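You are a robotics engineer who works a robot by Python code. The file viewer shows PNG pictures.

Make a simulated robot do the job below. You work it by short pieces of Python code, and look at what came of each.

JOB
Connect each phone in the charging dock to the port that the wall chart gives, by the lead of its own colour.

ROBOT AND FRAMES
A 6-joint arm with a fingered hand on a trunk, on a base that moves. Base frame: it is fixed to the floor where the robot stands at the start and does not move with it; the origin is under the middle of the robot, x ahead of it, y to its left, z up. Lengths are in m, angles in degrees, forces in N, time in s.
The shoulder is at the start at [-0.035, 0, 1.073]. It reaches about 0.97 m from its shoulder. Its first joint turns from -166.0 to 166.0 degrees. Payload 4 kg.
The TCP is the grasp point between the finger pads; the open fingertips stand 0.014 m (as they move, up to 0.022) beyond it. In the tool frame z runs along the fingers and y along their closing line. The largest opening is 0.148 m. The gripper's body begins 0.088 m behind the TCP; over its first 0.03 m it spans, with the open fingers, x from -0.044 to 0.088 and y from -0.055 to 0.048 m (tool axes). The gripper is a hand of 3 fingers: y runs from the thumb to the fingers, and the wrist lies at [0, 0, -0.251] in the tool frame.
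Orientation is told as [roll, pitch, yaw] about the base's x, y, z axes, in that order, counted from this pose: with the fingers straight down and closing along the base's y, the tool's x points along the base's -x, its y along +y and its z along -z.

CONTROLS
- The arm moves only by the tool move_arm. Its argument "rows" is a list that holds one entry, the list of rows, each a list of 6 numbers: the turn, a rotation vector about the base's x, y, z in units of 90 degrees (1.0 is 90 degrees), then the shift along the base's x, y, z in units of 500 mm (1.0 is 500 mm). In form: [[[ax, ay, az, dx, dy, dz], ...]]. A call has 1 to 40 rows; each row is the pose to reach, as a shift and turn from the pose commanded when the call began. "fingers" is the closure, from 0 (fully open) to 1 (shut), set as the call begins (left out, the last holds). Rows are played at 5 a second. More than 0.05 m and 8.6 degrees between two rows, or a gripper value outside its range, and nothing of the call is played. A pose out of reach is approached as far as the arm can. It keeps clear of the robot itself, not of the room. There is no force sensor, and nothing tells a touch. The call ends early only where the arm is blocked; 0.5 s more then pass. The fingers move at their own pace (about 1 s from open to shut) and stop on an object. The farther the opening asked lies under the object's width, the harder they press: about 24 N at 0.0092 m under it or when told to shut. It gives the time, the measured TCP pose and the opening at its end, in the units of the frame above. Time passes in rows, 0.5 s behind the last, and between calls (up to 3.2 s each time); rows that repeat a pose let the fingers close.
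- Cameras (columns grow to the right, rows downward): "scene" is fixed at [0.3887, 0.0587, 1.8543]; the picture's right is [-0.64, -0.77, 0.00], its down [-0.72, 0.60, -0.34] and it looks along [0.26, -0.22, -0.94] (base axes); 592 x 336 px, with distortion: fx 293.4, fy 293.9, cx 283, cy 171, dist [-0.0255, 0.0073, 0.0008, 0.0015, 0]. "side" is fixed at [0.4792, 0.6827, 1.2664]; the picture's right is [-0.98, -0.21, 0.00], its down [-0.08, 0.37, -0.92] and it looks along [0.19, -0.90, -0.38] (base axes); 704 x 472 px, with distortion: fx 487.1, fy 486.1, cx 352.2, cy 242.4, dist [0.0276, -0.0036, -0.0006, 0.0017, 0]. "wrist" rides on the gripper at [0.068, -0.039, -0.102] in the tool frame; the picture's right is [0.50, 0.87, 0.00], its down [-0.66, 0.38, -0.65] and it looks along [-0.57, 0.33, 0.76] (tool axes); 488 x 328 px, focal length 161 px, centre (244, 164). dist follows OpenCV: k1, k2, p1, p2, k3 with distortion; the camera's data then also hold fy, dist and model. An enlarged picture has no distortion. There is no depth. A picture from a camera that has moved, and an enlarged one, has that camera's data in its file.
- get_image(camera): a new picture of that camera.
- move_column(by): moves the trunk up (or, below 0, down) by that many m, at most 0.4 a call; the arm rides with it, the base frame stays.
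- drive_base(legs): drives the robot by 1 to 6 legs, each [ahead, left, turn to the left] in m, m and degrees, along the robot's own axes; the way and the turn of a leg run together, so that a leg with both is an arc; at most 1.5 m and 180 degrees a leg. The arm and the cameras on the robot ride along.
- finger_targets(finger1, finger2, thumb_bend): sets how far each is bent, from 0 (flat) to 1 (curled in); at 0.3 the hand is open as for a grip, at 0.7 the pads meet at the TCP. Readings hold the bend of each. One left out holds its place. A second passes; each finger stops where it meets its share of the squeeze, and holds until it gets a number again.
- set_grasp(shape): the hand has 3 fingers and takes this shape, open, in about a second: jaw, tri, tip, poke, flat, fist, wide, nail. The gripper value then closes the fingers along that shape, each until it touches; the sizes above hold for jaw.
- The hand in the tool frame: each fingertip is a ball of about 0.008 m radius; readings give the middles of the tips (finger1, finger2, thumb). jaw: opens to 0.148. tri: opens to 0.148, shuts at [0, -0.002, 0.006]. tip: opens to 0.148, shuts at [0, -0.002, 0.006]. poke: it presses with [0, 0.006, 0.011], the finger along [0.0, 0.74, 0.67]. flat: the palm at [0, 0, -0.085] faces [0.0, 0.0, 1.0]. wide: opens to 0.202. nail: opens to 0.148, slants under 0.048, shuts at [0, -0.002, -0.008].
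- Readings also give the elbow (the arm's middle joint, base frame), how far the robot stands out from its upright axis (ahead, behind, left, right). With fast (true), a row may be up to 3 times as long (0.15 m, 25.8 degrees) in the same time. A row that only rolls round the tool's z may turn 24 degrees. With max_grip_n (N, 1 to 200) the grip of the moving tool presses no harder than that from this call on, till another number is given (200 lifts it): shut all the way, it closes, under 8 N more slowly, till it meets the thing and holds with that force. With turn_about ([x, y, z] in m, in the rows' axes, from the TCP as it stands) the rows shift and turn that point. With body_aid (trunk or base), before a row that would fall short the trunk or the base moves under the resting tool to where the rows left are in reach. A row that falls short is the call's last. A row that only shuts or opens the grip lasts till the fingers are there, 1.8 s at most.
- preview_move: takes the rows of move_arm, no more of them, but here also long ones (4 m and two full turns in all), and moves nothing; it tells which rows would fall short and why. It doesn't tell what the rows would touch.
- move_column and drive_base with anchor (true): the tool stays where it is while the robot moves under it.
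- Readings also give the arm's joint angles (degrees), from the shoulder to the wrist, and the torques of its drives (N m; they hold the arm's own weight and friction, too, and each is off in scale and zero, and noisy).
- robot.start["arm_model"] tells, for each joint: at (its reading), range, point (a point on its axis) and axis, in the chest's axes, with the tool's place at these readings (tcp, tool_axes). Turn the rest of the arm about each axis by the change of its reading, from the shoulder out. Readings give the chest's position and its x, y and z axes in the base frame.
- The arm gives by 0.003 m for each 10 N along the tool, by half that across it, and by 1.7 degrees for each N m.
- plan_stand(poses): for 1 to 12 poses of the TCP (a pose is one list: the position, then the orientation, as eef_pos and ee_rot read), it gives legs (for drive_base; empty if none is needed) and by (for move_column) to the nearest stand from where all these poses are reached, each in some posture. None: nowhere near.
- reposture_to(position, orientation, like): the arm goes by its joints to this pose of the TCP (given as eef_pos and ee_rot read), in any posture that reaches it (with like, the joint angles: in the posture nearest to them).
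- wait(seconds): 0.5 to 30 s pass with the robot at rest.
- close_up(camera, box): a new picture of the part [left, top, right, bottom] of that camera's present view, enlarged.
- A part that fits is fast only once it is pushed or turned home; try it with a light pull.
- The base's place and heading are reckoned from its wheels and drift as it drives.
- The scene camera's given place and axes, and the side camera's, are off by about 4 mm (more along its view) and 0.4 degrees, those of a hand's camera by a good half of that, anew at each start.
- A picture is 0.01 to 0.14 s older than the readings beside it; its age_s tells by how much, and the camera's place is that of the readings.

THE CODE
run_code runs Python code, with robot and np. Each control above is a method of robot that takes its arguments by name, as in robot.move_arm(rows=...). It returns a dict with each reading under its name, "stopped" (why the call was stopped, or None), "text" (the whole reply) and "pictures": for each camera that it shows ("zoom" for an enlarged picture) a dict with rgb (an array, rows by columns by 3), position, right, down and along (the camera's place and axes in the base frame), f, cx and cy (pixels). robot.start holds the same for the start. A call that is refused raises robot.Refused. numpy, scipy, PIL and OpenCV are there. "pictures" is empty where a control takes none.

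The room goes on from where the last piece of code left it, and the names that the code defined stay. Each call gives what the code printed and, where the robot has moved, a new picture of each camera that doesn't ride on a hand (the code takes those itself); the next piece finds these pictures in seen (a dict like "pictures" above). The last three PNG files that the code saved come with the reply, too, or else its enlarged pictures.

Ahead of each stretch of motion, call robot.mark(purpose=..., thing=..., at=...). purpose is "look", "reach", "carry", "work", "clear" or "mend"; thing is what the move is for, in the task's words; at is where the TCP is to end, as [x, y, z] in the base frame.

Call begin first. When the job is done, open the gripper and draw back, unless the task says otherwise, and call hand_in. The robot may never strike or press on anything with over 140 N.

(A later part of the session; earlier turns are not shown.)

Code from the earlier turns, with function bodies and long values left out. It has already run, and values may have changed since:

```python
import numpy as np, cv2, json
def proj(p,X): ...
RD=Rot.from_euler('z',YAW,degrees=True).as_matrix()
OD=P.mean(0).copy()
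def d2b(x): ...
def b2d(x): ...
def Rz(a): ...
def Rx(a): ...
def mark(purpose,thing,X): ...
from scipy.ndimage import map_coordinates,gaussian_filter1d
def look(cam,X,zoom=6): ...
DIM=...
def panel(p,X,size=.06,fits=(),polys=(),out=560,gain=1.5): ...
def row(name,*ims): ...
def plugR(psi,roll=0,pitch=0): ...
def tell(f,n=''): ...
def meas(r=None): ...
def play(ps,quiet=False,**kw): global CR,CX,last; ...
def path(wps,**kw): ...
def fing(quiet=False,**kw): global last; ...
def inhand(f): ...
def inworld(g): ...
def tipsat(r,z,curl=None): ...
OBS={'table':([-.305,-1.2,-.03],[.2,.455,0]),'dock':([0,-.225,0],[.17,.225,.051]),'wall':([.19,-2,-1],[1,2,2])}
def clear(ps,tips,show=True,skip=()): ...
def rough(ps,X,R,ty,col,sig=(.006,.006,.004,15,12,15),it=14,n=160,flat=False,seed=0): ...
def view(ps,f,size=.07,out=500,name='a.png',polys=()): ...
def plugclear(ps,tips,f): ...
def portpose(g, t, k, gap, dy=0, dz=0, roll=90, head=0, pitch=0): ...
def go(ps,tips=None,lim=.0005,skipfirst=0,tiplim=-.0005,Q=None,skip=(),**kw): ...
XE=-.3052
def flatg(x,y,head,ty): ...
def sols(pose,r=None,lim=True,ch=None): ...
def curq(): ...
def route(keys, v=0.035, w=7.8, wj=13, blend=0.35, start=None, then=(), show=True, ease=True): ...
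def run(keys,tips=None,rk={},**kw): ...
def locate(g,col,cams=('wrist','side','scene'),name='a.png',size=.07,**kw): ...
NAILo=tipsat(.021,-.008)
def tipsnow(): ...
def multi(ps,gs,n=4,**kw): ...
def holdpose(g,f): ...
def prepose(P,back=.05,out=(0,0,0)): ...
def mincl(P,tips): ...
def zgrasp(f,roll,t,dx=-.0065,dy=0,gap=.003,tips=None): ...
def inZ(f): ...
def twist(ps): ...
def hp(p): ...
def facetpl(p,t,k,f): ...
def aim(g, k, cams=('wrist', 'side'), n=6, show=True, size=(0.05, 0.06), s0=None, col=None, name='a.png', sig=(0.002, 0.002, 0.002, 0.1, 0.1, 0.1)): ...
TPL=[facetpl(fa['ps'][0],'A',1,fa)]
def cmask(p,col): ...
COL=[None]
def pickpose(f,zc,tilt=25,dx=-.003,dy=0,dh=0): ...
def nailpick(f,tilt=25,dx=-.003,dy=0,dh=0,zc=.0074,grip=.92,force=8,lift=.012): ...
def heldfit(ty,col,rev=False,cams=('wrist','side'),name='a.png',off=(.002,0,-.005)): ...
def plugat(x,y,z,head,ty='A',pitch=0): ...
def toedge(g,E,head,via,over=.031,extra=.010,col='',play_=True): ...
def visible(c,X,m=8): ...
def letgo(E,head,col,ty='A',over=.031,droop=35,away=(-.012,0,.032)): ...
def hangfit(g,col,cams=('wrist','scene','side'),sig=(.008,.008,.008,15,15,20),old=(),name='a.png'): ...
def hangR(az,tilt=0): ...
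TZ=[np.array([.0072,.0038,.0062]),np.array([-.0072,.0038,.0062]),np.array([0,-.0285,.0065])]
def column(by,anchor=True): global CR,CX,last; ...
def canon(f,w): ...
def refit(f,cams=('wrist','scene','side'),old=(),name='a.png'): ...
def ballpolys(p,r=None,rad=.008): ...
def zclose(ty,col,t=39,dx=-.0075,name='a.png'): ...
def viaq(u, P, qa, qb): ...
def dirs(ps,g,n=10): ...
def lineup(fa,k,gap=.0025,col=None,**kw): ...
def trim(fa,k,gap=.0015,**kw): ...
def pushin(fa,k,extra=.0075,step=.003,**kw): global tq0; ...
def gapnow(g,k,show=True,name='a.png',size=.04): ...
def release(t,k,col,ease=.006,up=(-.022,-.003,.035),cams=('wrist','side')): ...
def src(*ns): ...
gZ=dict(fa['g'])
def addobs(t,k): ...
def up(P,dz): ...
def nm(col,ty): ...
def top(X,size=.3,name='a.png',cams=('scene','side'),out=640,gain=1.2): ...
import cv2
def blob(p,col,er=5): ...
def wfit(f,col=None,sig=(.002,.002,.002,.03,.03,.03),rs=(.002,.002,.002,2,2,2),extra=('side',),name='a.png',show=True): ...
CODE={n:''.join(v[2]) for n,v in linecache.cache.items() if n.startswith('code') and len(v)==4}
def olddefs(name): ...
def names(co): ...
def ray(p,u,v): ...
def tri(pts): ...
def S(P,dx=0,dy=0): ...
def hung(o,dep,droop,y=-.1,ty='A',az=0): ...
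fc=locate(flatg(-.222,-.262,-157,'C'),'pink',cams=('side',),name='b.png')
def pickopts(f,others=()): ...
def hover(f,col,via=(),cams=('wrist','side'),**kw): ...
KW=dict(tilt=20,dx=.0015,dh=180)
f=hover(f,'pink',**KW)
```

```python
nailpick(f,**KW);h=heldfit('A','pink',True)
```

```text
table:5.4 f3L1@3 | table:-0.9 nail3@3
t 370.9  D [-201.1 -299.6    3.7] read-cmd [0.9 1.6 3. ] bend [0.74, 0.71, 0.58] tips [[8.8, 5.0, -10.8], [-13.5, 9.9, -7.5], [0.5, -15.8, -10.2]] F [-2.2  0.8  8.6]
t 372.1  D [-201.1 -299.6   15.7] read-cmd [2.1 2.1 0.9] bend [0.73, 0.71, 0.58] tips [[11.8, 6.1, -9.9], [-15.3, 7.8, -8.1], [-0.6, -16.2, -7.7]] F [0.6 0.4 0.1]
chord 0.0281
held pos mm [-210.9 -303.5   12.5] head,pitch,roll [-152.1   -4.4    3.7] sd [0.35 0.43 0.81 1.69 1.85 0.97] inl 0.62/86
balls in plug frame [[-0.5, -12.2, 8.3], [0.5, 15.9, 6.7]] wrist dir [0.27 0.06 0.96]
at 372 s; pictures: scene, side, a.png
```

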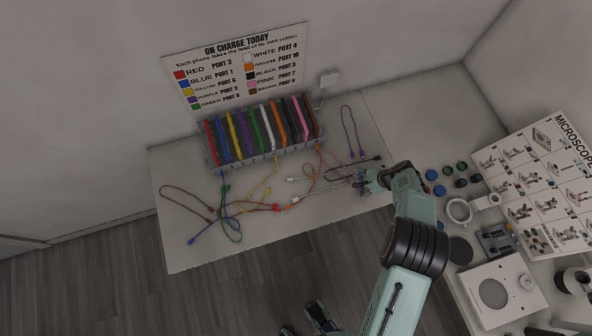

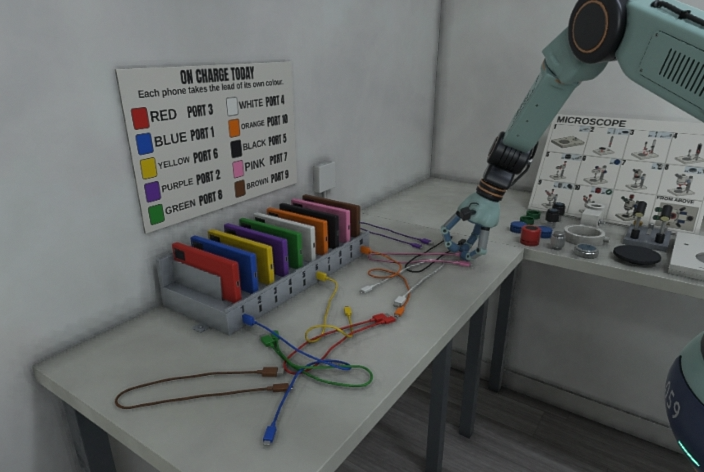

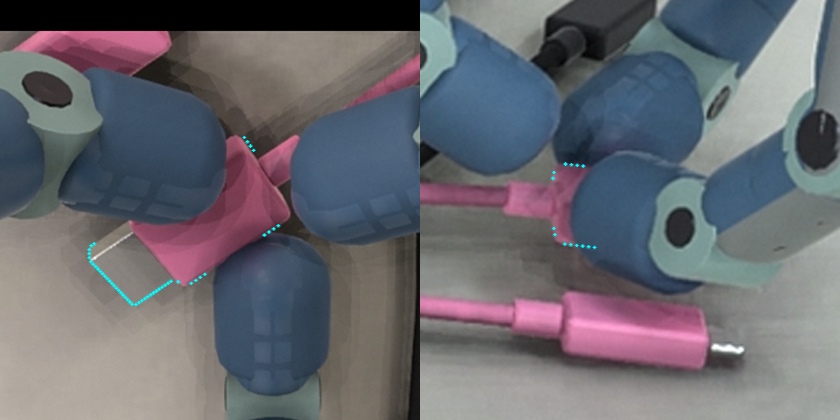

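```python
def tohang(g,y,via,col,dep=.085,out=.055,pitch=-45,play_=True,then=()):
    t=g['ty'];ks=[holdpose(g,plugat(*v[:4],t,*v[4:])) for v in via]+[holdpose(g,plugat(XE-out-.005,y,-.012,180,t,pitch*.45)),holdpose(g,plugat(XE-out,y,-dep,180,t,pitch))]
    ps,Q=route(ks,v=.028,blend=.3,then=then);print(twist(ps),Q.min(0).round(),Q.max(0).round(),'wrist',b2d(ks[-1][0]-ks[-1][1][:,2]*.251).round(3))
    if play_: mark('carry',nm(col,t),ks[-1][0]);go(ps,Q=Q,tiplim=-.003,skipfirst=1)
    else: clear(ps,tipsnow());clear(ps[-1:],tipsat(.04,0))
    return ps,Q
g=inhand(h);via=[(-.225,-.26,.03,190),(-.255,-.185,.03,165),(-.315,-.15,.025,175)]
tohang(g,-.145,via,'pink');top(d2b([-.22,-.2,0]),.3)
```

```text
rows 21 keys [[40, 38, -38], [36, 32, -14], [49, 15, 2], [81, 14, -41], [137, 46, -117], [135, 82, -132]] later []
(48, 97) [  50.   41.   80.   37.   14. -132.] [ 67.  78. 134. 136.  82.  -3.] wrist [-0.572 -0.161  0.047]
table:21.4 f2L1@0 | table:15.5 nail2@0
t 377.4  D [-354.2 -146.3  -75.7] read-cmd [ 2.8  2.4 -0. ] bend [0.74, 0.71, 0.59] tips [[10.1, 5.6, -10.9], [-15.3, 7.8, -8.1], [-0.1, -16.2, -8.0]] F [ 19.6  -1.5 -13.6]
at 378 s; pictures: scene, side, a.png
```

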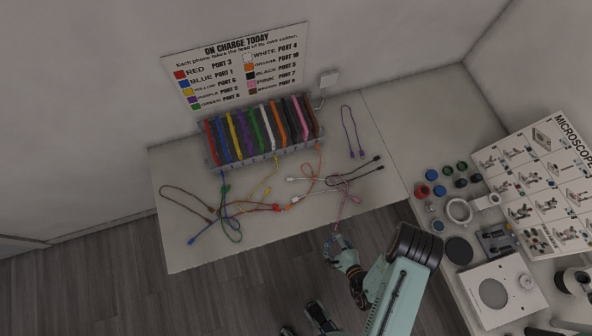

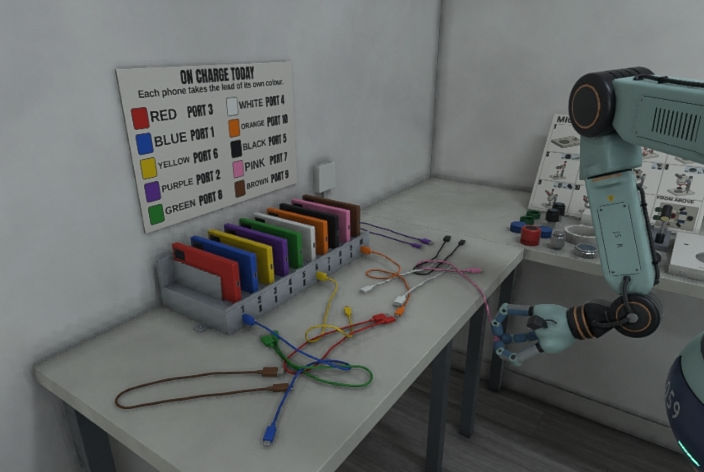

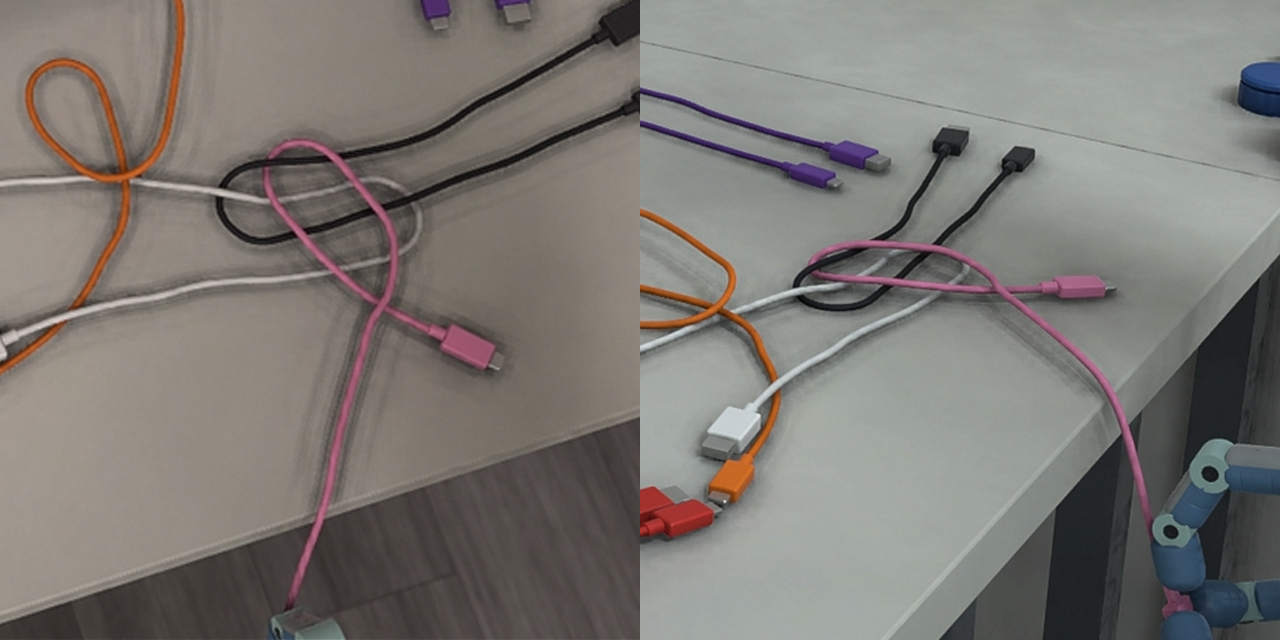

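```python
def drop(col,ty='A',away=(-.02,0,.006),fingers=.76):
    X0,R0c=meas();P=(X0+RD@np.array(away),R0c);mark('clear',nm(col,ty),P[0])
    play([(X0,R0c)]*2+path([P],v=.008),fingers=fingers,max_grip_n=200,quiet=True)
def findhang(col,ty='A',y=-.15,z=-.1,name='a.png',x=None,cams=('side','wrist','scene')):
    # the plug is the thickest blob of its colour near the plane of the edge
    COL[0]=col;X=d2b([x or XE-.02,y,z]);ps=[look(c,X,{'side':3.5,'scene':4,'wrist':1.6}[c]) for c in cams if visible(c,X)]
    ms=[]
    for p in ps:
        m=cv2.morphologyEx(cmask(p,col).astype(np.uint8),cv2.MORPH_CLOSE,np.ones((3,3),np.uint8));ms.append(cv2.distanceTransform(m,cv2.DIST_L2,5))
    Gd=np.stack(np.meshgrid(np.arange(XE-.07,XE+.03,.002),np.arange(y-.1,y+.1,.002),np.arange(z-.14,min(0,z+.09),.002)),-1).reshape(-1,3);P=OD+Gd@RD.T;sc=np.zeros(len(P))
    for p,dt in zip(ps,ms):
        q=proj(p,P);zz=(P-p['position'])@p['along'];v=map_coordinates(dt,[q[:,1],q[:,0]],order=1)*zz/p['f'];sc+=np.where(zz>.03,np.minimum(v,.0045),0)
    i=sc.argmax();X=P[sc>sc[i]-.0003].mean(0);print('at',(b2d(X)*1e3).round(),'score',sc[i].round(4),len(ps))
    row(name,*[panel(look(p['cam'],X,3 if p['cam']=='wrist' else 6),X,.1,out=450,gain=1.8) for p in ps]);return X
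drop('pink');Xh=findhang('pink',y=-.18)
```

```text
at [-339. -152.  -96.] score 0.0135 3
at 380 s; pictures: scene, side, a.png
```

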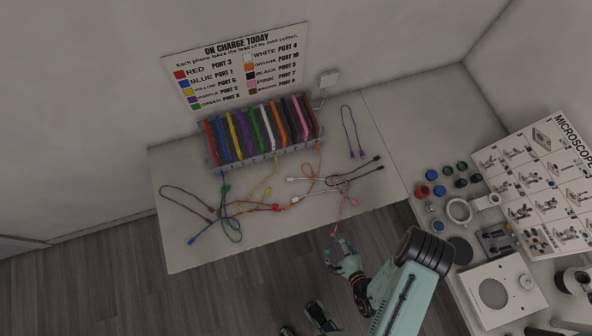

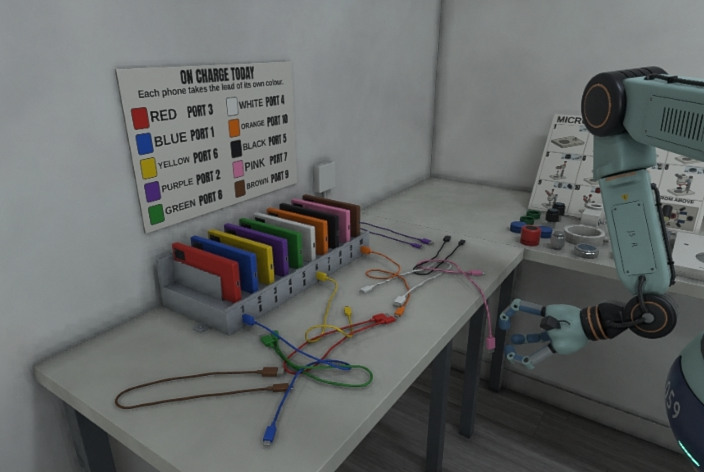

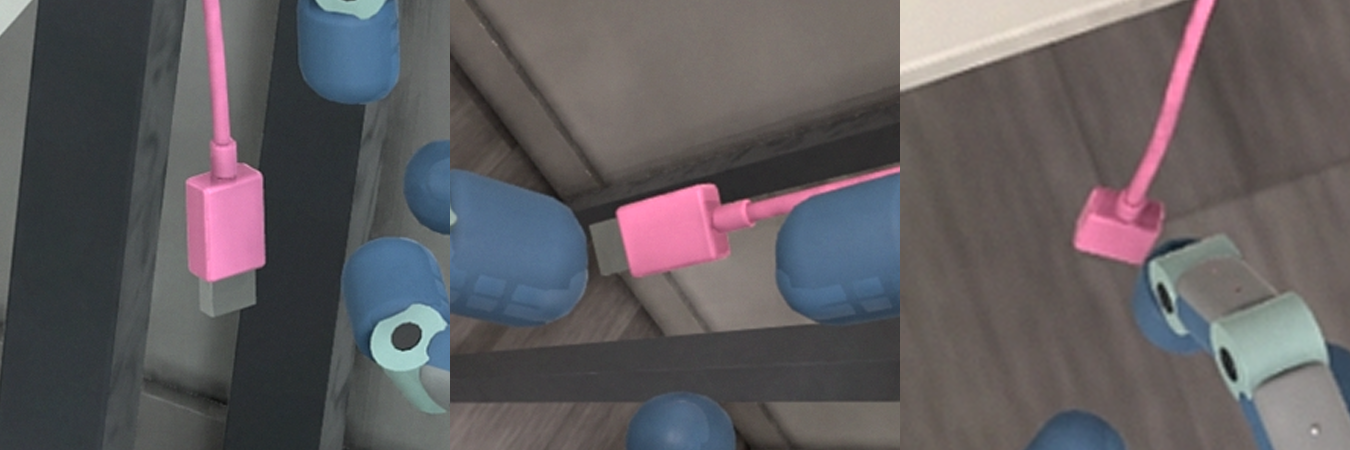

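```python
def hangpose(X,col,ty='A',cams=('wrist','side','scene'),name='a.png'):
    COL[0]=col;ps=[look(c,X,3.5 if c=='wrist' else 6) for c in cams if visible(c,X)];cs=[]
    for az in (180,225,270,315):
        cs.append(rough(ps,X,RD@Rz(0)@RD.T@hangR(az),ty,col,(.003,.003,.003,18,18,22),it=10,n=120))
    cs.sort(key=lambda c:-c['n']);f=multi(ps,cs[:2],n=5,off=.0015);tell(f);print((f['O'][1:]@RD*1e3).round(1).tolist(),'axes',(RD.T@f['R']).T[:2].round(2).tolist());view(ps,f,.07,out=420,name=name);f['ps']=ps;return f
def allcl(P,tips):
    a=clear([P],tips,show=False);k_=min(a,key=lambda k:a[k][0]);return round(float(a[k_][0])*1e3,1),a[k_][1],a[k_][3]
def zopts(f,t=40,rolls=(66,78,90,102,114),dx=-.0075):
    for s_ in (0,1):
        ff=dict(f,R=f['R']@Rx(180*s_))
        for r in rolls:
            G=zgrasp(ff,r,t,dx=dx,gap=.005,tips=TZ);c_=allcl(G,TZ)
            if c_[0]>-3: print(s_,r,c_,S(G),'wrist',b2d(G[0]-G[1][:,2]*.251).round(2))
f=hangpose(Xh,'pink');zopts(f);print(curq().round(),S(portpose(gZ,'A',7,.007)))
```

```text
code307:4: UserWarning: Gimbal lock detected. Setting third angle to zero since it is not possible to uniquely determine all angles.
  cs.append(rough(ps,X,RD@Rz(0)@RD.T@hangR(az),ty,col,(.003,.003,.003,18,18,22),it=10,n=120))
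 pos mm [-342.3 -151.1  -94.9] head,pitch,roll [156.3 -80.    9.6] sd [0.36 0.06 0.57 1.04 0.39 0.22] inl 0.74/215
[[2.8, 1.0, 0.3], [2.4, -0.2, 0.2]] axes [[-0.16, 0.07, -0.98], [-0.55, -0.84, 0.03]]
0 66 (41.3, 'f3L0', 'table') [[69, 68, 112, 95, 51, 99], [69, 68, 112, -85, -51, -81]] wrist [-0.49 -0.26  0.1 ]
0 78 (34.3, 'f3L0', 'table') [[70, 70, 104, 78, 53, 106], [70, 70, 104, -102, -53, -74]] wrist [-0.46 -0.29  0.09]
0 90 (26.8, 'f3L0', 'table') [[69, 72, 96, 64, 58, 112], [69, 72, 96, -116, -58, -68]] wrist [-0.44 -0.32  0.08]
0 102 (18.0, 'f3L0', 'table') [[68, 75, 86, 52, 65, 115], [68, 75, 86, -128, -65, -65]] wrist [-0.4  -0.34  0.08]
0 114 (4.0, 'palm', 'table') [[66, 78, 76, 43, 73, 116], [66, 78, 76, -137, -73, -64]] wrist [-0.36 -0.35  0.07]
[  70.   78.  128.  132.   83. -135.] [[34, 57, 90, 130, 18, -50], [34, 57, 90, -50, -18, 130]]
at 380 s; pictures: a.png
```

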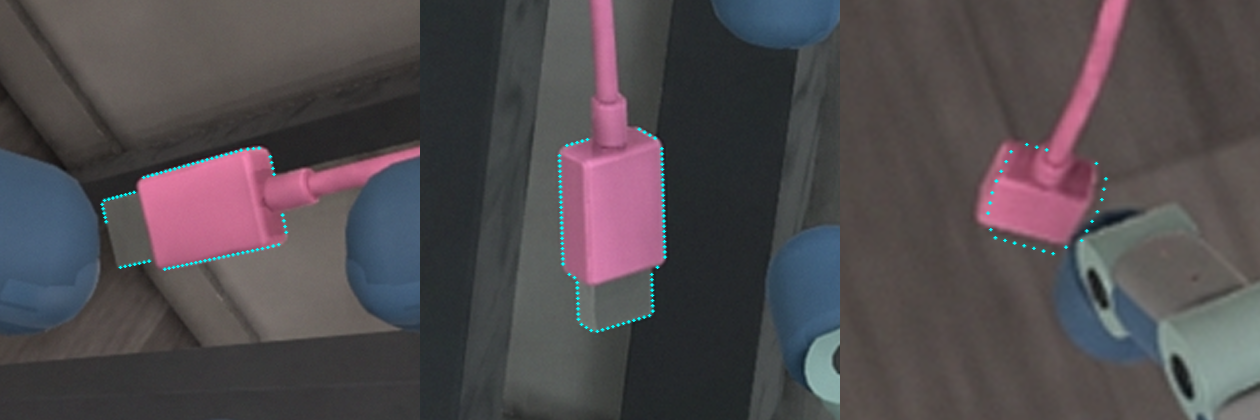

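```python
def toZ(f,col,roll=88,t=40,dx=-.0075,mid=None,pick=lambda qs:qs[0],back=.04,play_=True):
    G=zgrasp(f,roll,t,dx=dx,gap=.005,tips=TZ);Pp=prepose(G,back);qa=curq();qb=pick(sols(Pp))
    a,b=b2d(meas()[0]),b2d(Pp[0]);mids=mid if mid is not None else [(.5,(a+b)/2+np.array([-.02,0,0]))]
    ks=[viaq(u,P,qa,qb) for u,P in mids]+[Pp];ps,Q=route(ks,v=.035,blend=.4);print(Q.min(0).round(),Q.max(0).round(),'plug',plugclear(ps,TZ,f),plugclear(ps[:3],tipsnow(),f))
    if not play_: clear(ps,TZ);return
    assert plugclear(ps,TZ,f)[0]>.003
    mark('reach',nm(col,f['ty']),G[0]);fing(finger1=.70,finger2=.70,thumb_bend=.59,quiet=True);go(ps,tips=TZ,Q=Q)
    return wfit(f,col,rs=(.003,.003,.003,3,3,3),sig=(.002,.002,.002,.05,.05,.05))
f=toZ(f,'pink',pick=lambda qs:[q for q in qs if q[3]>0][0])
```

```text
rows 29 keys [[132, 83, -135], [97, 71, -11], [61, 59, 113]] later []
[  71.   69.   97.   61.   59. -133.] [ 82.  78. 127. 132.  83. 113.] plug (np.float64(0.0103), 'nail3', 22) (np.float64(0.0217), 'nail1', 0)
table:26.5 f3L0@28 | table:29.4 f3L2@25
t 387.7  D [-367.6 -174.9  -54.7] read-cmd [ 1.1  1.7 -0.6] bend [0.69, 0.69, 0.59] tips [[8.1, 3.7, 6.4], [-7.0, 3.5, 7.1], [-1.0, -28.1, 6.0]] F [-1.  -6.1  2.5]
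 pos mm [-341.8 -148.7  -94.4] head,pitch,roll [156.8 -80.1   9.8] sd [0.31 0.77 0.1  0.34 0.23 1.55] inl 0.88/104
  moved [-0.4 -2.2  1. ]
balls f1,f2,th in plug [[-26.5, 37.2, 17.6], [-37.6, 27.0, 17.0], [-33.8, 33.2, -14.4]] wrist dir [-0.64  0.77  0.04]
at 388 s; pictures: scene, side, a.png
```

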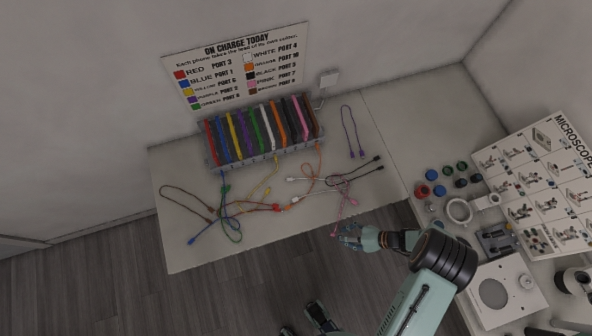

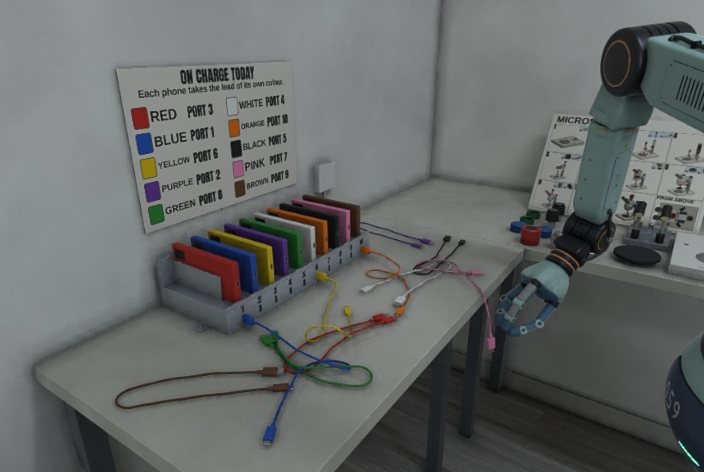

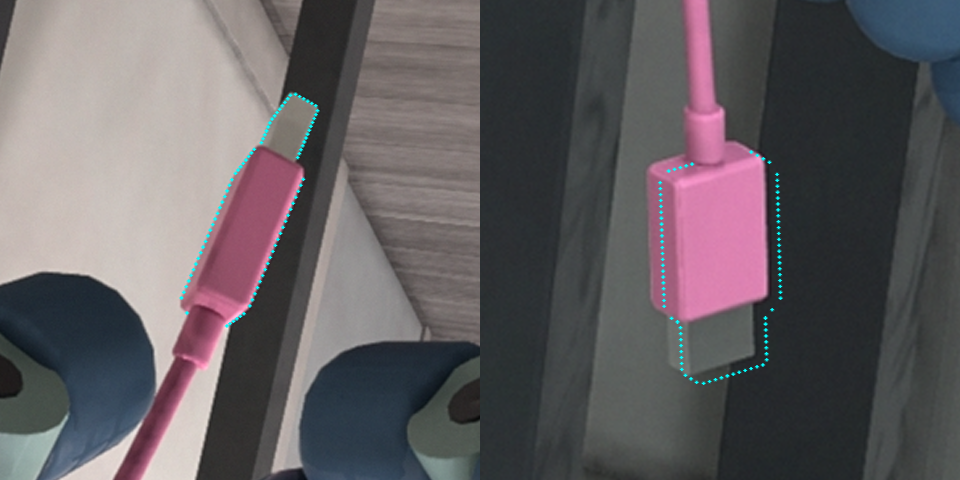

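```python
def slide(f,roll=89,t=40,dx=-.0075,dy=.001,gap=.004):
    G=zgrasp(f,roll,t,dx=dx,dy=dy,gap=gap);ps,Q=route([prepose(G,.02),G],v=.012,blend=.2,show=False);c_=plugclear(ps,tipsnow(),f);print(c_);assert c_[0]>.001
    go(ps,Q=Q,quiet=True);return wfit(f)
f=slide(f)
```

```text
(np.float64(0.0038), 'f3L2', 4)
table:23.5 f3L0@1
 pos mm [-342.5 -149.8  -93.9] head,pitch,roll [158.3 -79.9  10.8] sd [0.21 0.69 0.15 0.37 0.21 0.86] inl 0.79/104
  moved [-0.4  1.2  0.1]
balls f1,f2,th in plug [[-1.2, 4.2, 16.0], [-12.8, -5.4, 15.8], [-8.6, -1.1, -15.8]] wrist dir [-0.6   0.8  -0.01]
at 389 s; pictures: scene, side, a.png
```

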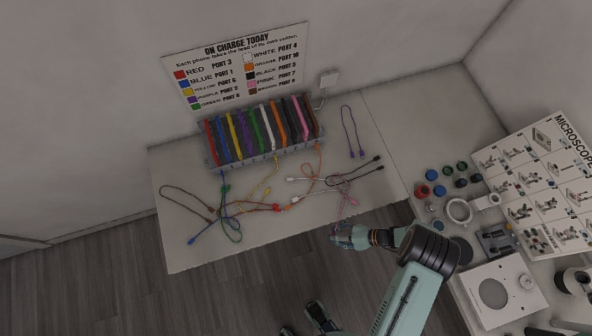

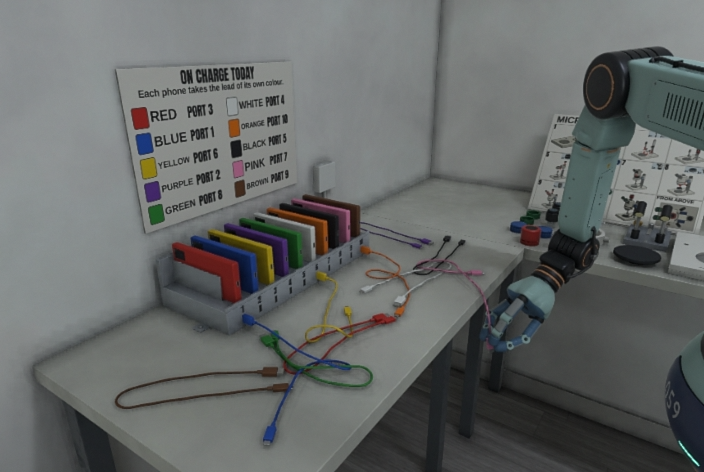

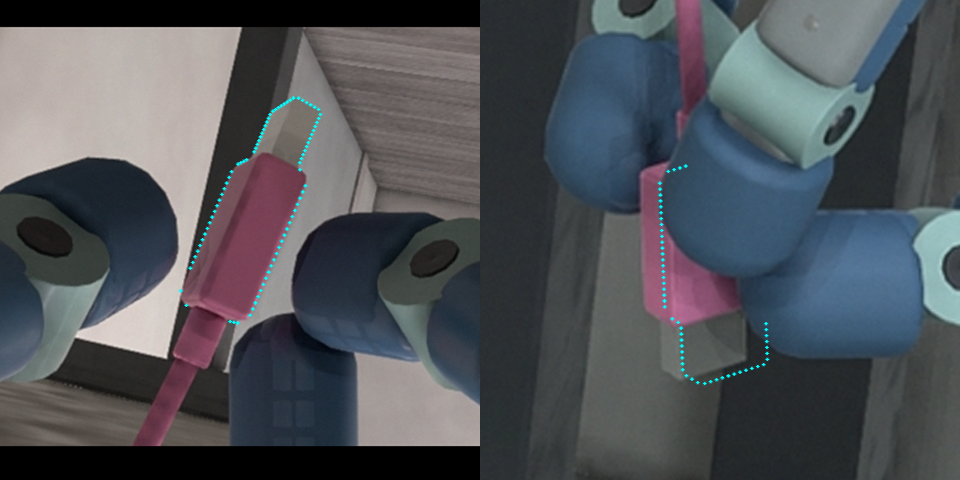

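```python
def slide(f,roll=89,t=40.5,dx=-.0072,dy=.001,gap=.004):
    G=zgrasp(f,roll,t,dx=dx,dy=dy,gap=gap,tips=TZ);ps,Q=route([prepose(G,.02),G],v=.012,blend=.2,show=False);c_=plugclear(ps,tipsnow(),f);print(c_);assert c_[0]>.001
    go(ps,Q=Q,quiet=True);return wfit(f)
G=zgrasp(f,89,40.5,dx=-.0068,dy=.0005,gap=.004,tips=TZ);play([G],quiet=True);h=zclose('A','pink',t=41)
```

```text
t 391.1  D [-353.6 -148.2  -80.9] read-cmd [1.7 1.4 0. ] bend [0.68, 0.68, 0.7] tips [[7.3, 8.0, 6.7], [-8.1, 7.7, 6.1], [0.2, -9.8, 8.0]] F [ 0.3 -5.3  1.6]
inl 0.74/68
balls f1,f2,th in plug [[-0.3, 5.4, 8.4], [-12.2, -4.4, 8.2], [-5.4, 0.3, -9.4]] wrist dir [-0.66  0.75  0.05]
at 391 s; pictures: scene, side, a.png
```

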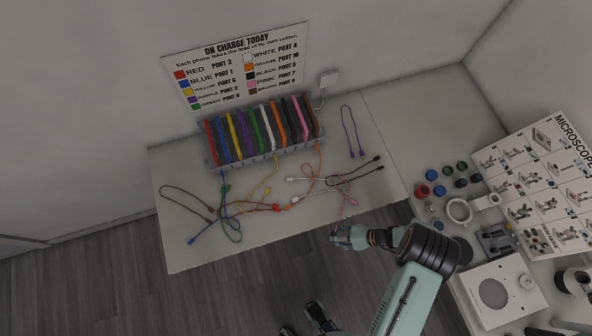

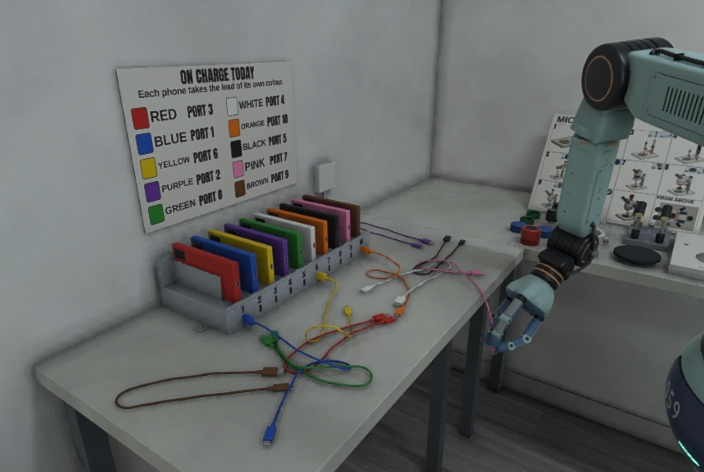

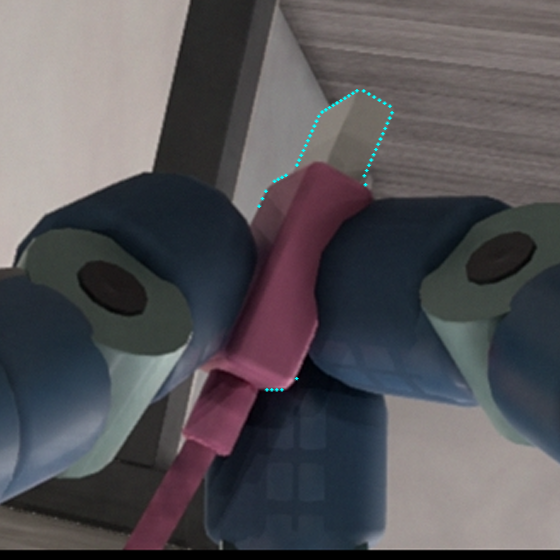

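```python
def carryplan(g,k,mids,pick,dz=.0005,gap=.008):
    Pin=portpose(g,g['ty'],k,gap,dz=dz);qa=curq();qb=pick(sols(Pin))
    ks=[viaq(u,P,qa,qb) for u,P in mids]+[(Pin[0]+RD@np.array([-.02,0,.014 if g['ty']=='A' else .004]),Pin[1]),Pin]
    ps,Q=route(ks,v=.035,blend=.4);print('twist',twist(ps),Q.min(0).round(),Q.max(0).round());return ps,Q,Pin
def carry(g,k,col,mids,pick,**kw):
    ps,Q,Pin=carryplan(g,k,mids,pick,**kw);mark('carry',nm(col,g['ty']),Pin[0]);go(ps,Q=Q,lim=-.001,tiplim=-.001)
    f=aim(inworld(g),k,n=8);inZ(inworld(f['g']));TPL[0]=facetpl(f['ps'][0],g['ty'],k,f);return f
pos=lambda qs:[q for q in qs if q[3]>0][0];neg=lambda qs:[q for q in qs if q[3]<0][0]
g=inhand(h);k=7;clear([portpose(g,'A',k,-.009)],tipsnow())
fa=carry(g,k,'pink',[(.45,[-.355,-.14,.04]),(.9,[-.17,-.11,.07])],pos)
```

```text
table:2.7 f2L1@0 | table:3.2 f2L2@0 | dock:-1.8 f1L1@0 | dock:-1.3 f1L2@0 | ph7:6.6 f1L1@0 | ph7:7.1 f1L2@0 | plA6:3.2 f3L1@0 | plA6:3.7 f3L2@0 | coA6:5.5 f3L1@0 | coA6:6.0 f3L2@0
rows 25 keys [[64, 57, 112], [95, 40, 38], [127, 22, -35], [137, 20, -55], [134, 18, -52]] later []
twist (147, 151) [ 34.  40.  91.  65.  18. -53.] [ 69.  70. 128. 135.  57. 109.]
table:3.2 f2L1@24 | table:3.7 f2L2@24 | dock:15.2 f1L1@24 | dock:15.7 f1L2@24 | ph7:22.4 f1L1@24 | ph7:22.9 f1L2@24 | plA6:14.0 f3L1@24 | plA6:14.5 f3L2@24 | coA6:5.7 f3L1@24 | coA6:6.2 f3L2@24
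t 396.5  D [-39.  -63.8  24.3] read-cmd [ 1.7  2.2 -1.4] bend [0.69, 0.69, 0.7] tips [[7.0, 7.2, 7.1], [-6.6, 7.6, 5.8], [0.2, -9.8, 8.0]] F [-0.  -2.4  0.1]
 pos mm [-27. -60.  19.] head,pitch,roll [ 0.9  0.2 91.2] sd [0.15 0.36 0.12 0.52 0.24 0.49] inl 0.60/108
tip-port [-6.47  3.37  1.07] shift [1.6 2.2 0.1] rim 0.25/72
balls f1,f2,th in plug [[-0.3, 4.7, 8.4], [-11.4, -3.3, 8.9], [-5.2, -0.2, -8.6]] wrist dir [-0.66  0.75  0.02]
at 398 s; pictures: scene, side, a.png
```

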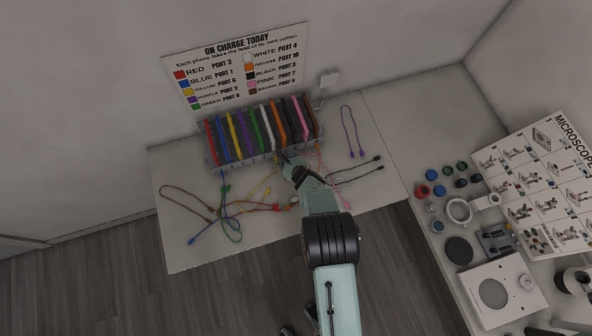

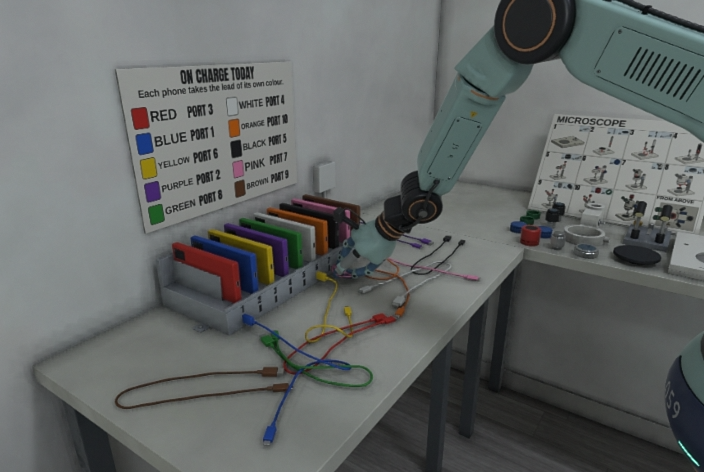

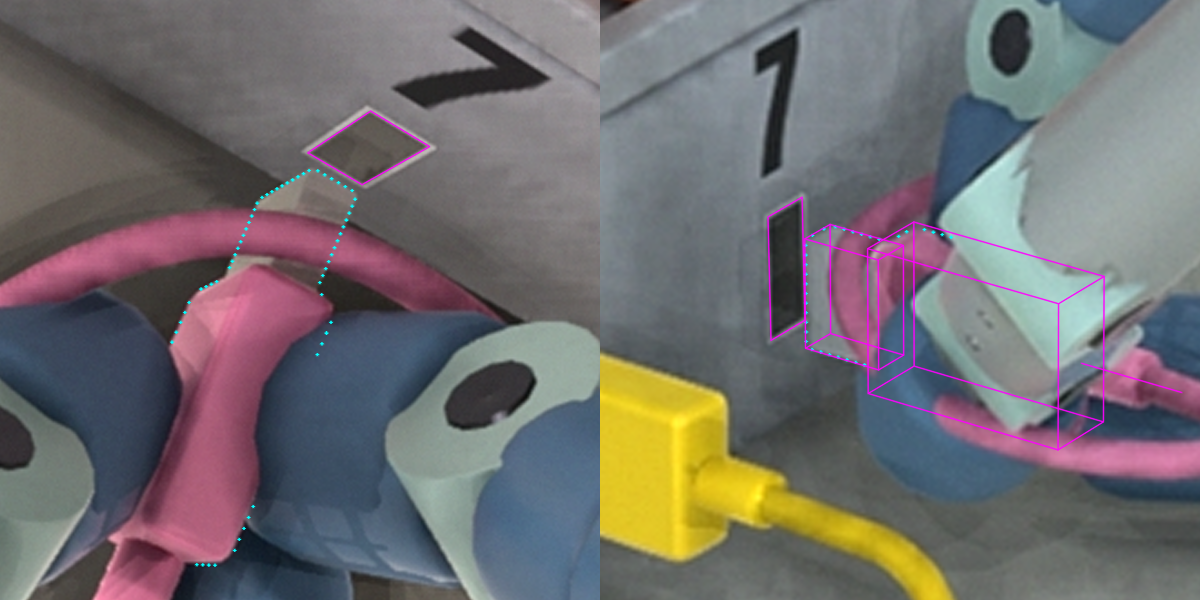

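```python
X=d2b([-.07,-.1,.01]);row('a.png',panel(look('side',X,5),X,.22,out=760,gain=1.5),panel(look('wrist',meas()[0],1.3),meas()[0],.3,out=760,gain=1.7));print(twist([meas()]))
row('b.png',panel(look('scene',X,4),d2b([-.13,-.15,0]),.35,out=760,gain=1.3))
```

```text
(0, 0)
at 399 s; pictures: a.png, b.png
```

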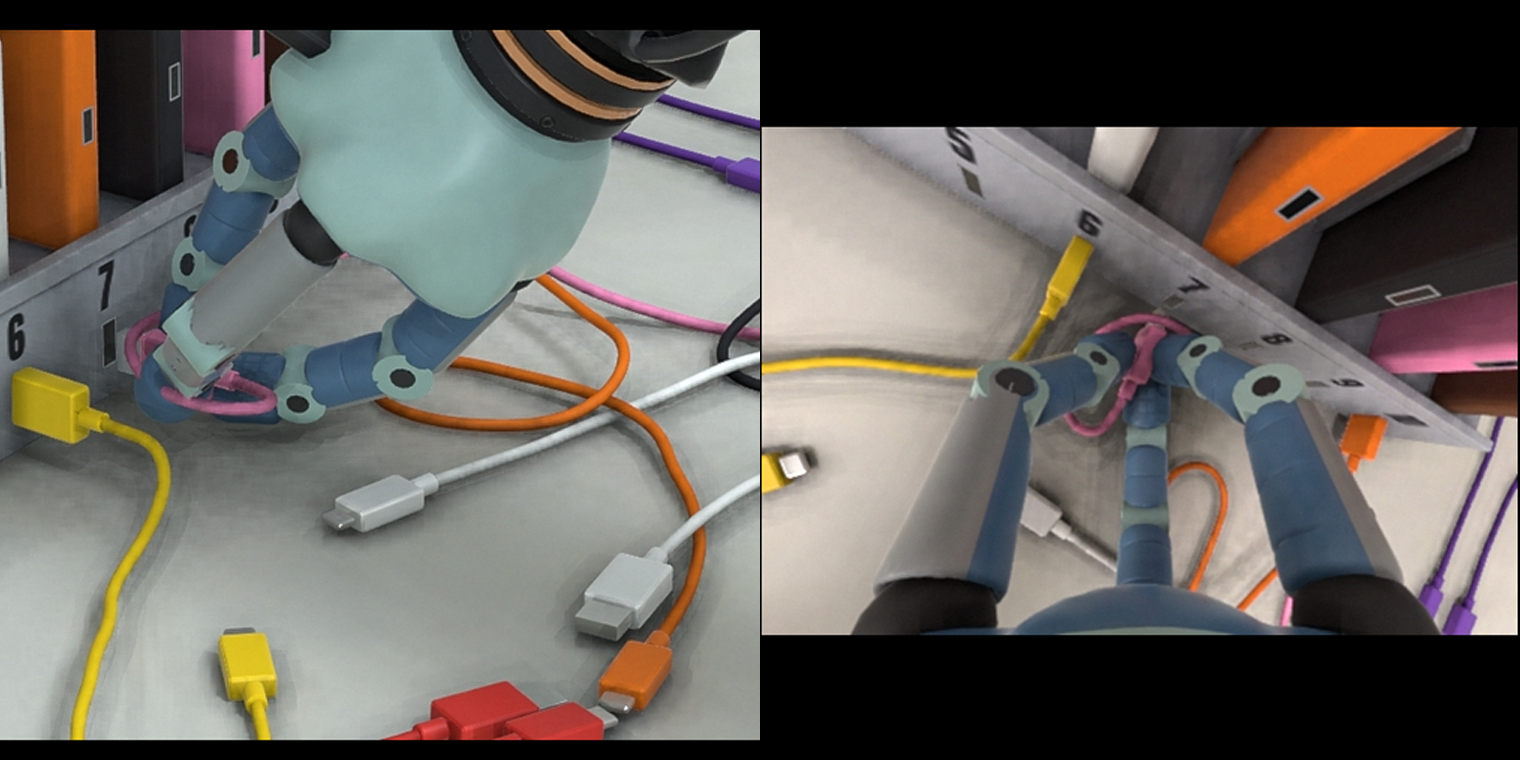

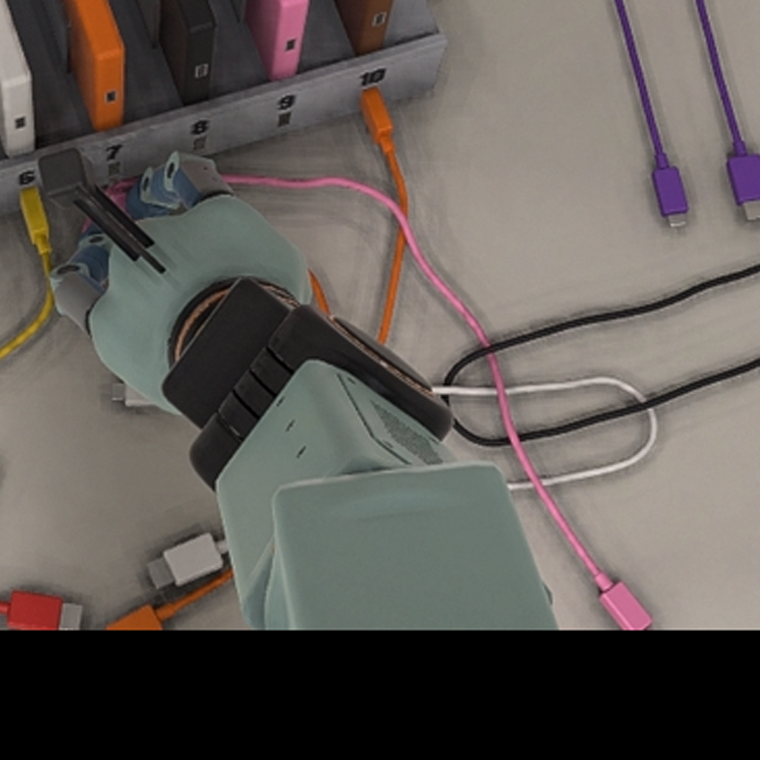

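```python
g=fa['g'];k1=portpose(g,'A',7,.035,dy=-.015,dz=.012,pitch=-22);k2=portpose(g,'A',7,.075,dy=-.04,dz=.06,pitch=-55,head=-20)
mark('mend',nm('pink','A'),k2[0]);run([k1,k2],rk=dict(v=.025,blend=.3))
X=meas()[0];row('a.png',panel(look('side',X,5),X,.2,out=700,gain=1.5),panel(look('wrist',X,1.6),X,.2,out=700,gain=1.7))
```

```text
rows 17 keys [[134, 18, -52], [20, 25, 62], [6, 91, 96]] later []
table:4.5 f2L1@0 | table:5.0 f2L2@0 | dock:15.8 f1L1@0 | dock:16.3 f1L2@0 | ph7:23.0 f1L1@0 | ph7:23.5 f1L2@0 | plA6:15.0 f3L1@0 | plA6:15.5 f3L2@0 | coA6:6.6 f3L1@0 | coA6:7.1 f3L2@0
t 403.1  D [-87.9 -99.8 106.5] read-cmd [1.5 1.3 0.4] bend [0.69, 0.69, 0.7] tips [[7.0, 7.2, 7.1], [-6.6, 7.6, 5.8], [0.3, -10.2, 7.5]] F [-0.8  1.3 -2.6]
at 403 s; pictures: scene, side, a.png
```

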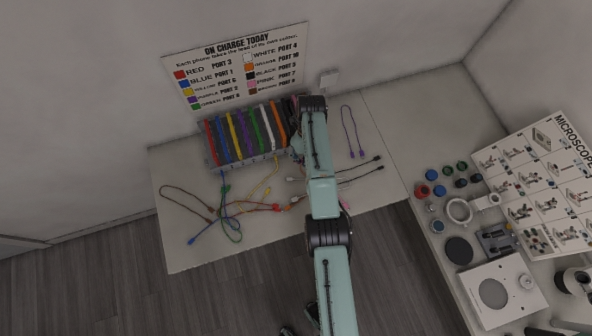

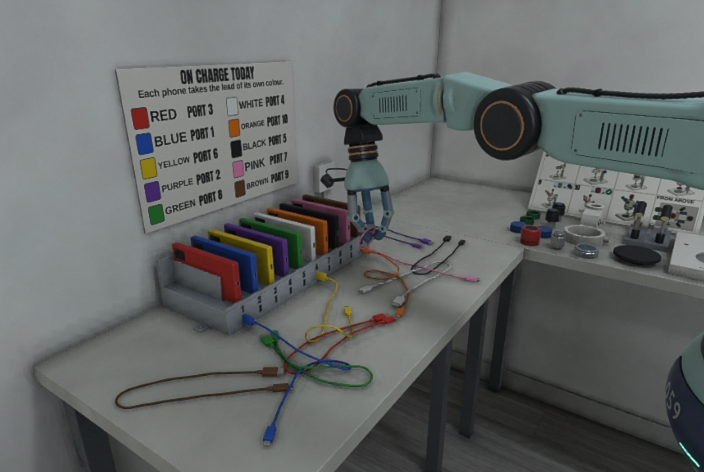

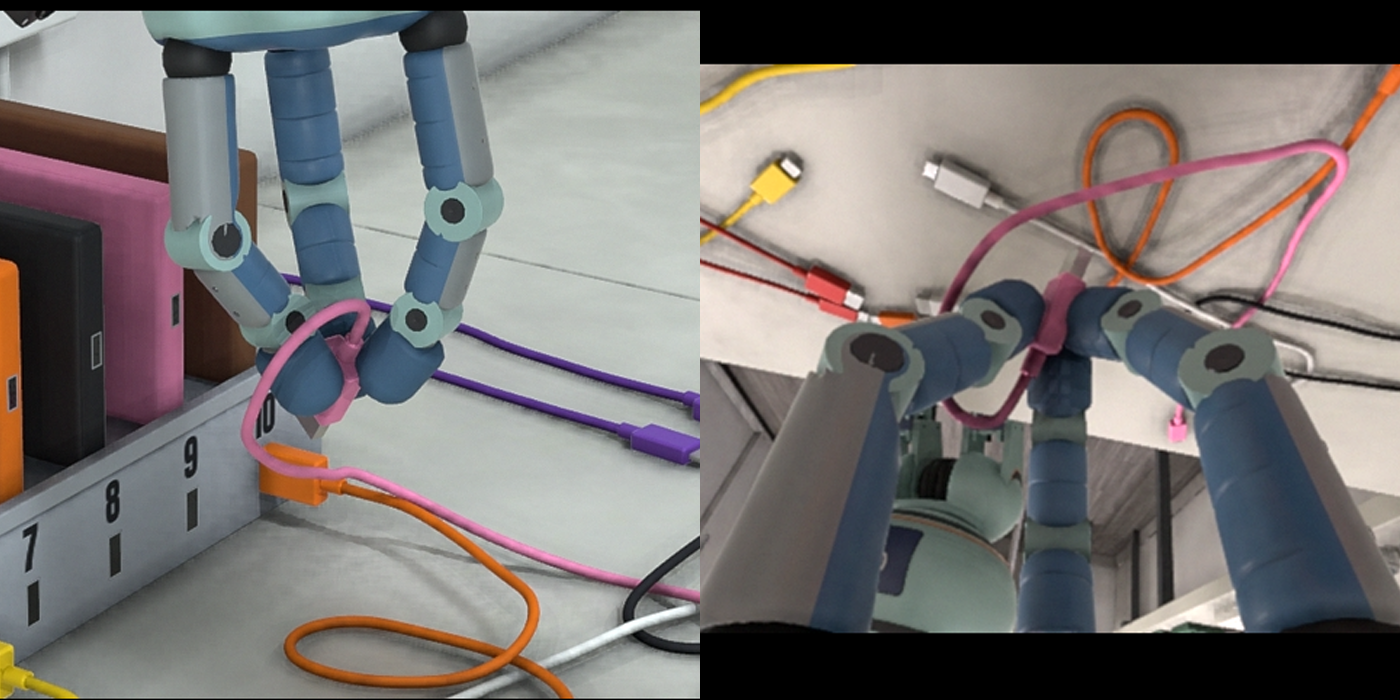

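```python
k1=portpose(g,'A',7,.055,dy=-.01,dz=.10,pitch=0);k2=portpose(g,'A',7,.02,dy=-.002,dz=.04,pitch=0)
Pin=portpose(g,'A',7,.008,dy=-.002,dz=.0);mark('carry',nm('pink','A'),Pin[0]);run([k1,k2],rk=dict(v=.025,blend=.3))
X=meas()[0];row('a.png',panel(look('side',X,5),X,.2,out=700,gain=1.5),panel(look('wrist',X,2),X,.15,out=700,gain=1.7))
```

```text
rows 17 keys [[6, 92, 95], [-54, -17, 134], [-46, -16, 128]] later []

t 407.8  D [-50.9 -66.4  63.5] read-cmd [2.3 1.6 1.7] bend [0.69, 0.69, 0.7] tips [[7.0, 7.2, 7.1], [-6.6, 7.6, 5.8], [0.3, -10.2, 7.5]] F [-2.8 -3.4  2.9]
at 408 s; pictures: scene, side, a.png
```

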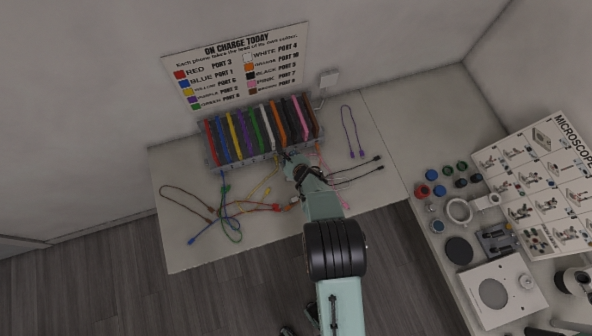

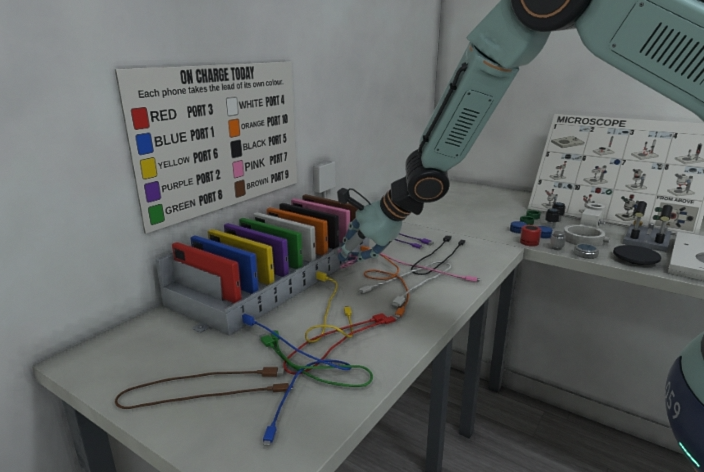

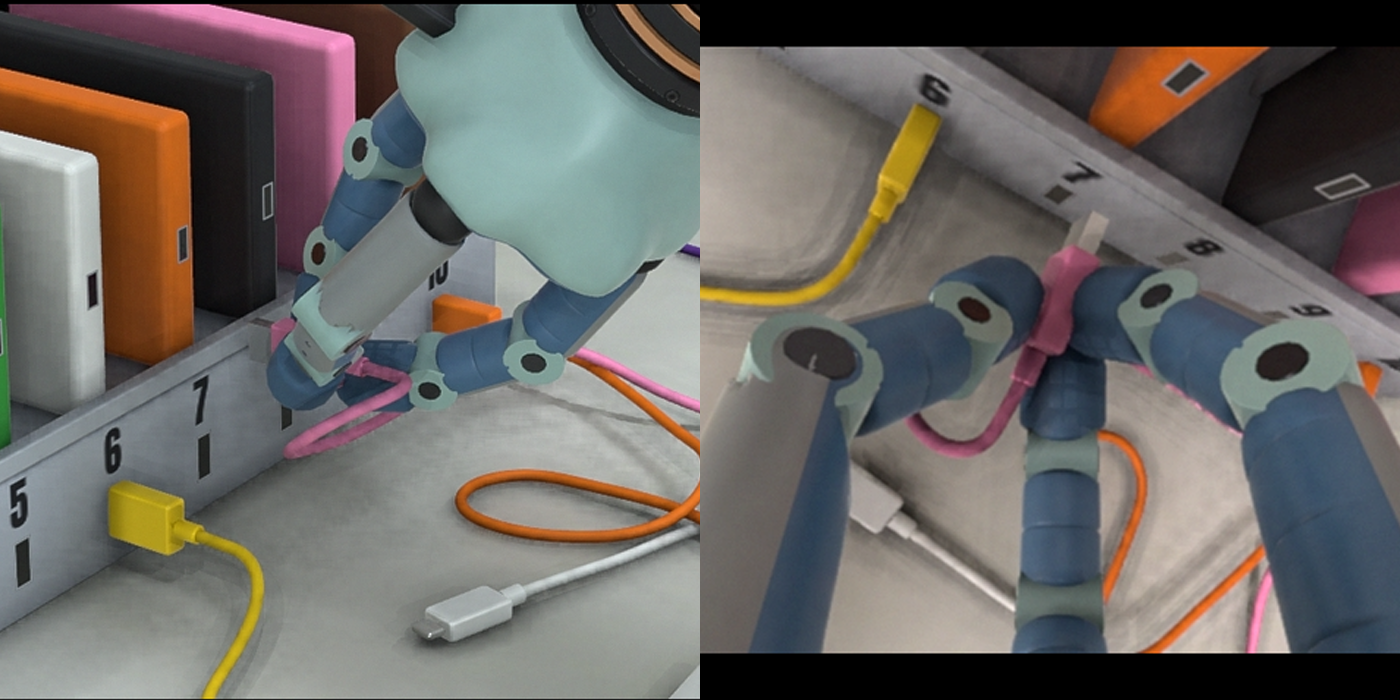

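```python
Pin=portpose(g,'A',7,.007,dy=-.0025,dz=.0005);run([(Pin[0]+RD@np.array([-.003,0,.012]),Pin[1]),Pin],rk=dict(v=.016,blend=.3))
fa=aim(inworld(g),k,n=8);inZ(inworld(fa['g']));TPL[0]=facetpl(fa['ps'][0],'A',k,fa)
```

```text
rows 4 keys [[-46, -16, 128], [-44, -17, 126], [-43, -17, 125]] later []
table:4.0 f2L1@3 | table:4.5 f2L2@3 | dock:14.4 f1L1@3 | dock:14.9 f1L2@3 | ph7:22.4 f1L1@3 | ph7:22.9 f1L2@3 | plA6:14.5 f3L1@3 | plA6:15.0 f3L2@3 | coA6:7.8 f3L1@3 | coA6:8.3 f3L2@3
t 409.1  D [-37.9 -66.9  24. ] read-cmd [ 3.4 -0.1  0.9] bend [0.69, 0.69, 0.7] tips [[7.0, 7.2, 7.1], [-6.6, 7.6, 5.8], [0.3, -10.2, 7.5]] F [-0.8 -3.7  0.4]
 pos mm [-24.5 -65.1  20.6] head,pitch,roll [ 0.  -0.9 89.9] sd [0.16 0.4  0.13 0.39 0.29 0.72] inl 0.77/100
tip-port [-4.   -2.05  2.3 ] shift [2.8 0.3 1.1] rim 0.17/72
balls f1,f2,th in plug [[-0.6, 3.7, 8.5], [-11.5, -4.5, 9.0], [-5.6, -0.9, -8.8]] wrist dir [-0.67  0.74  0.02]
at 409 s; pictures: scene, side, a.png
```

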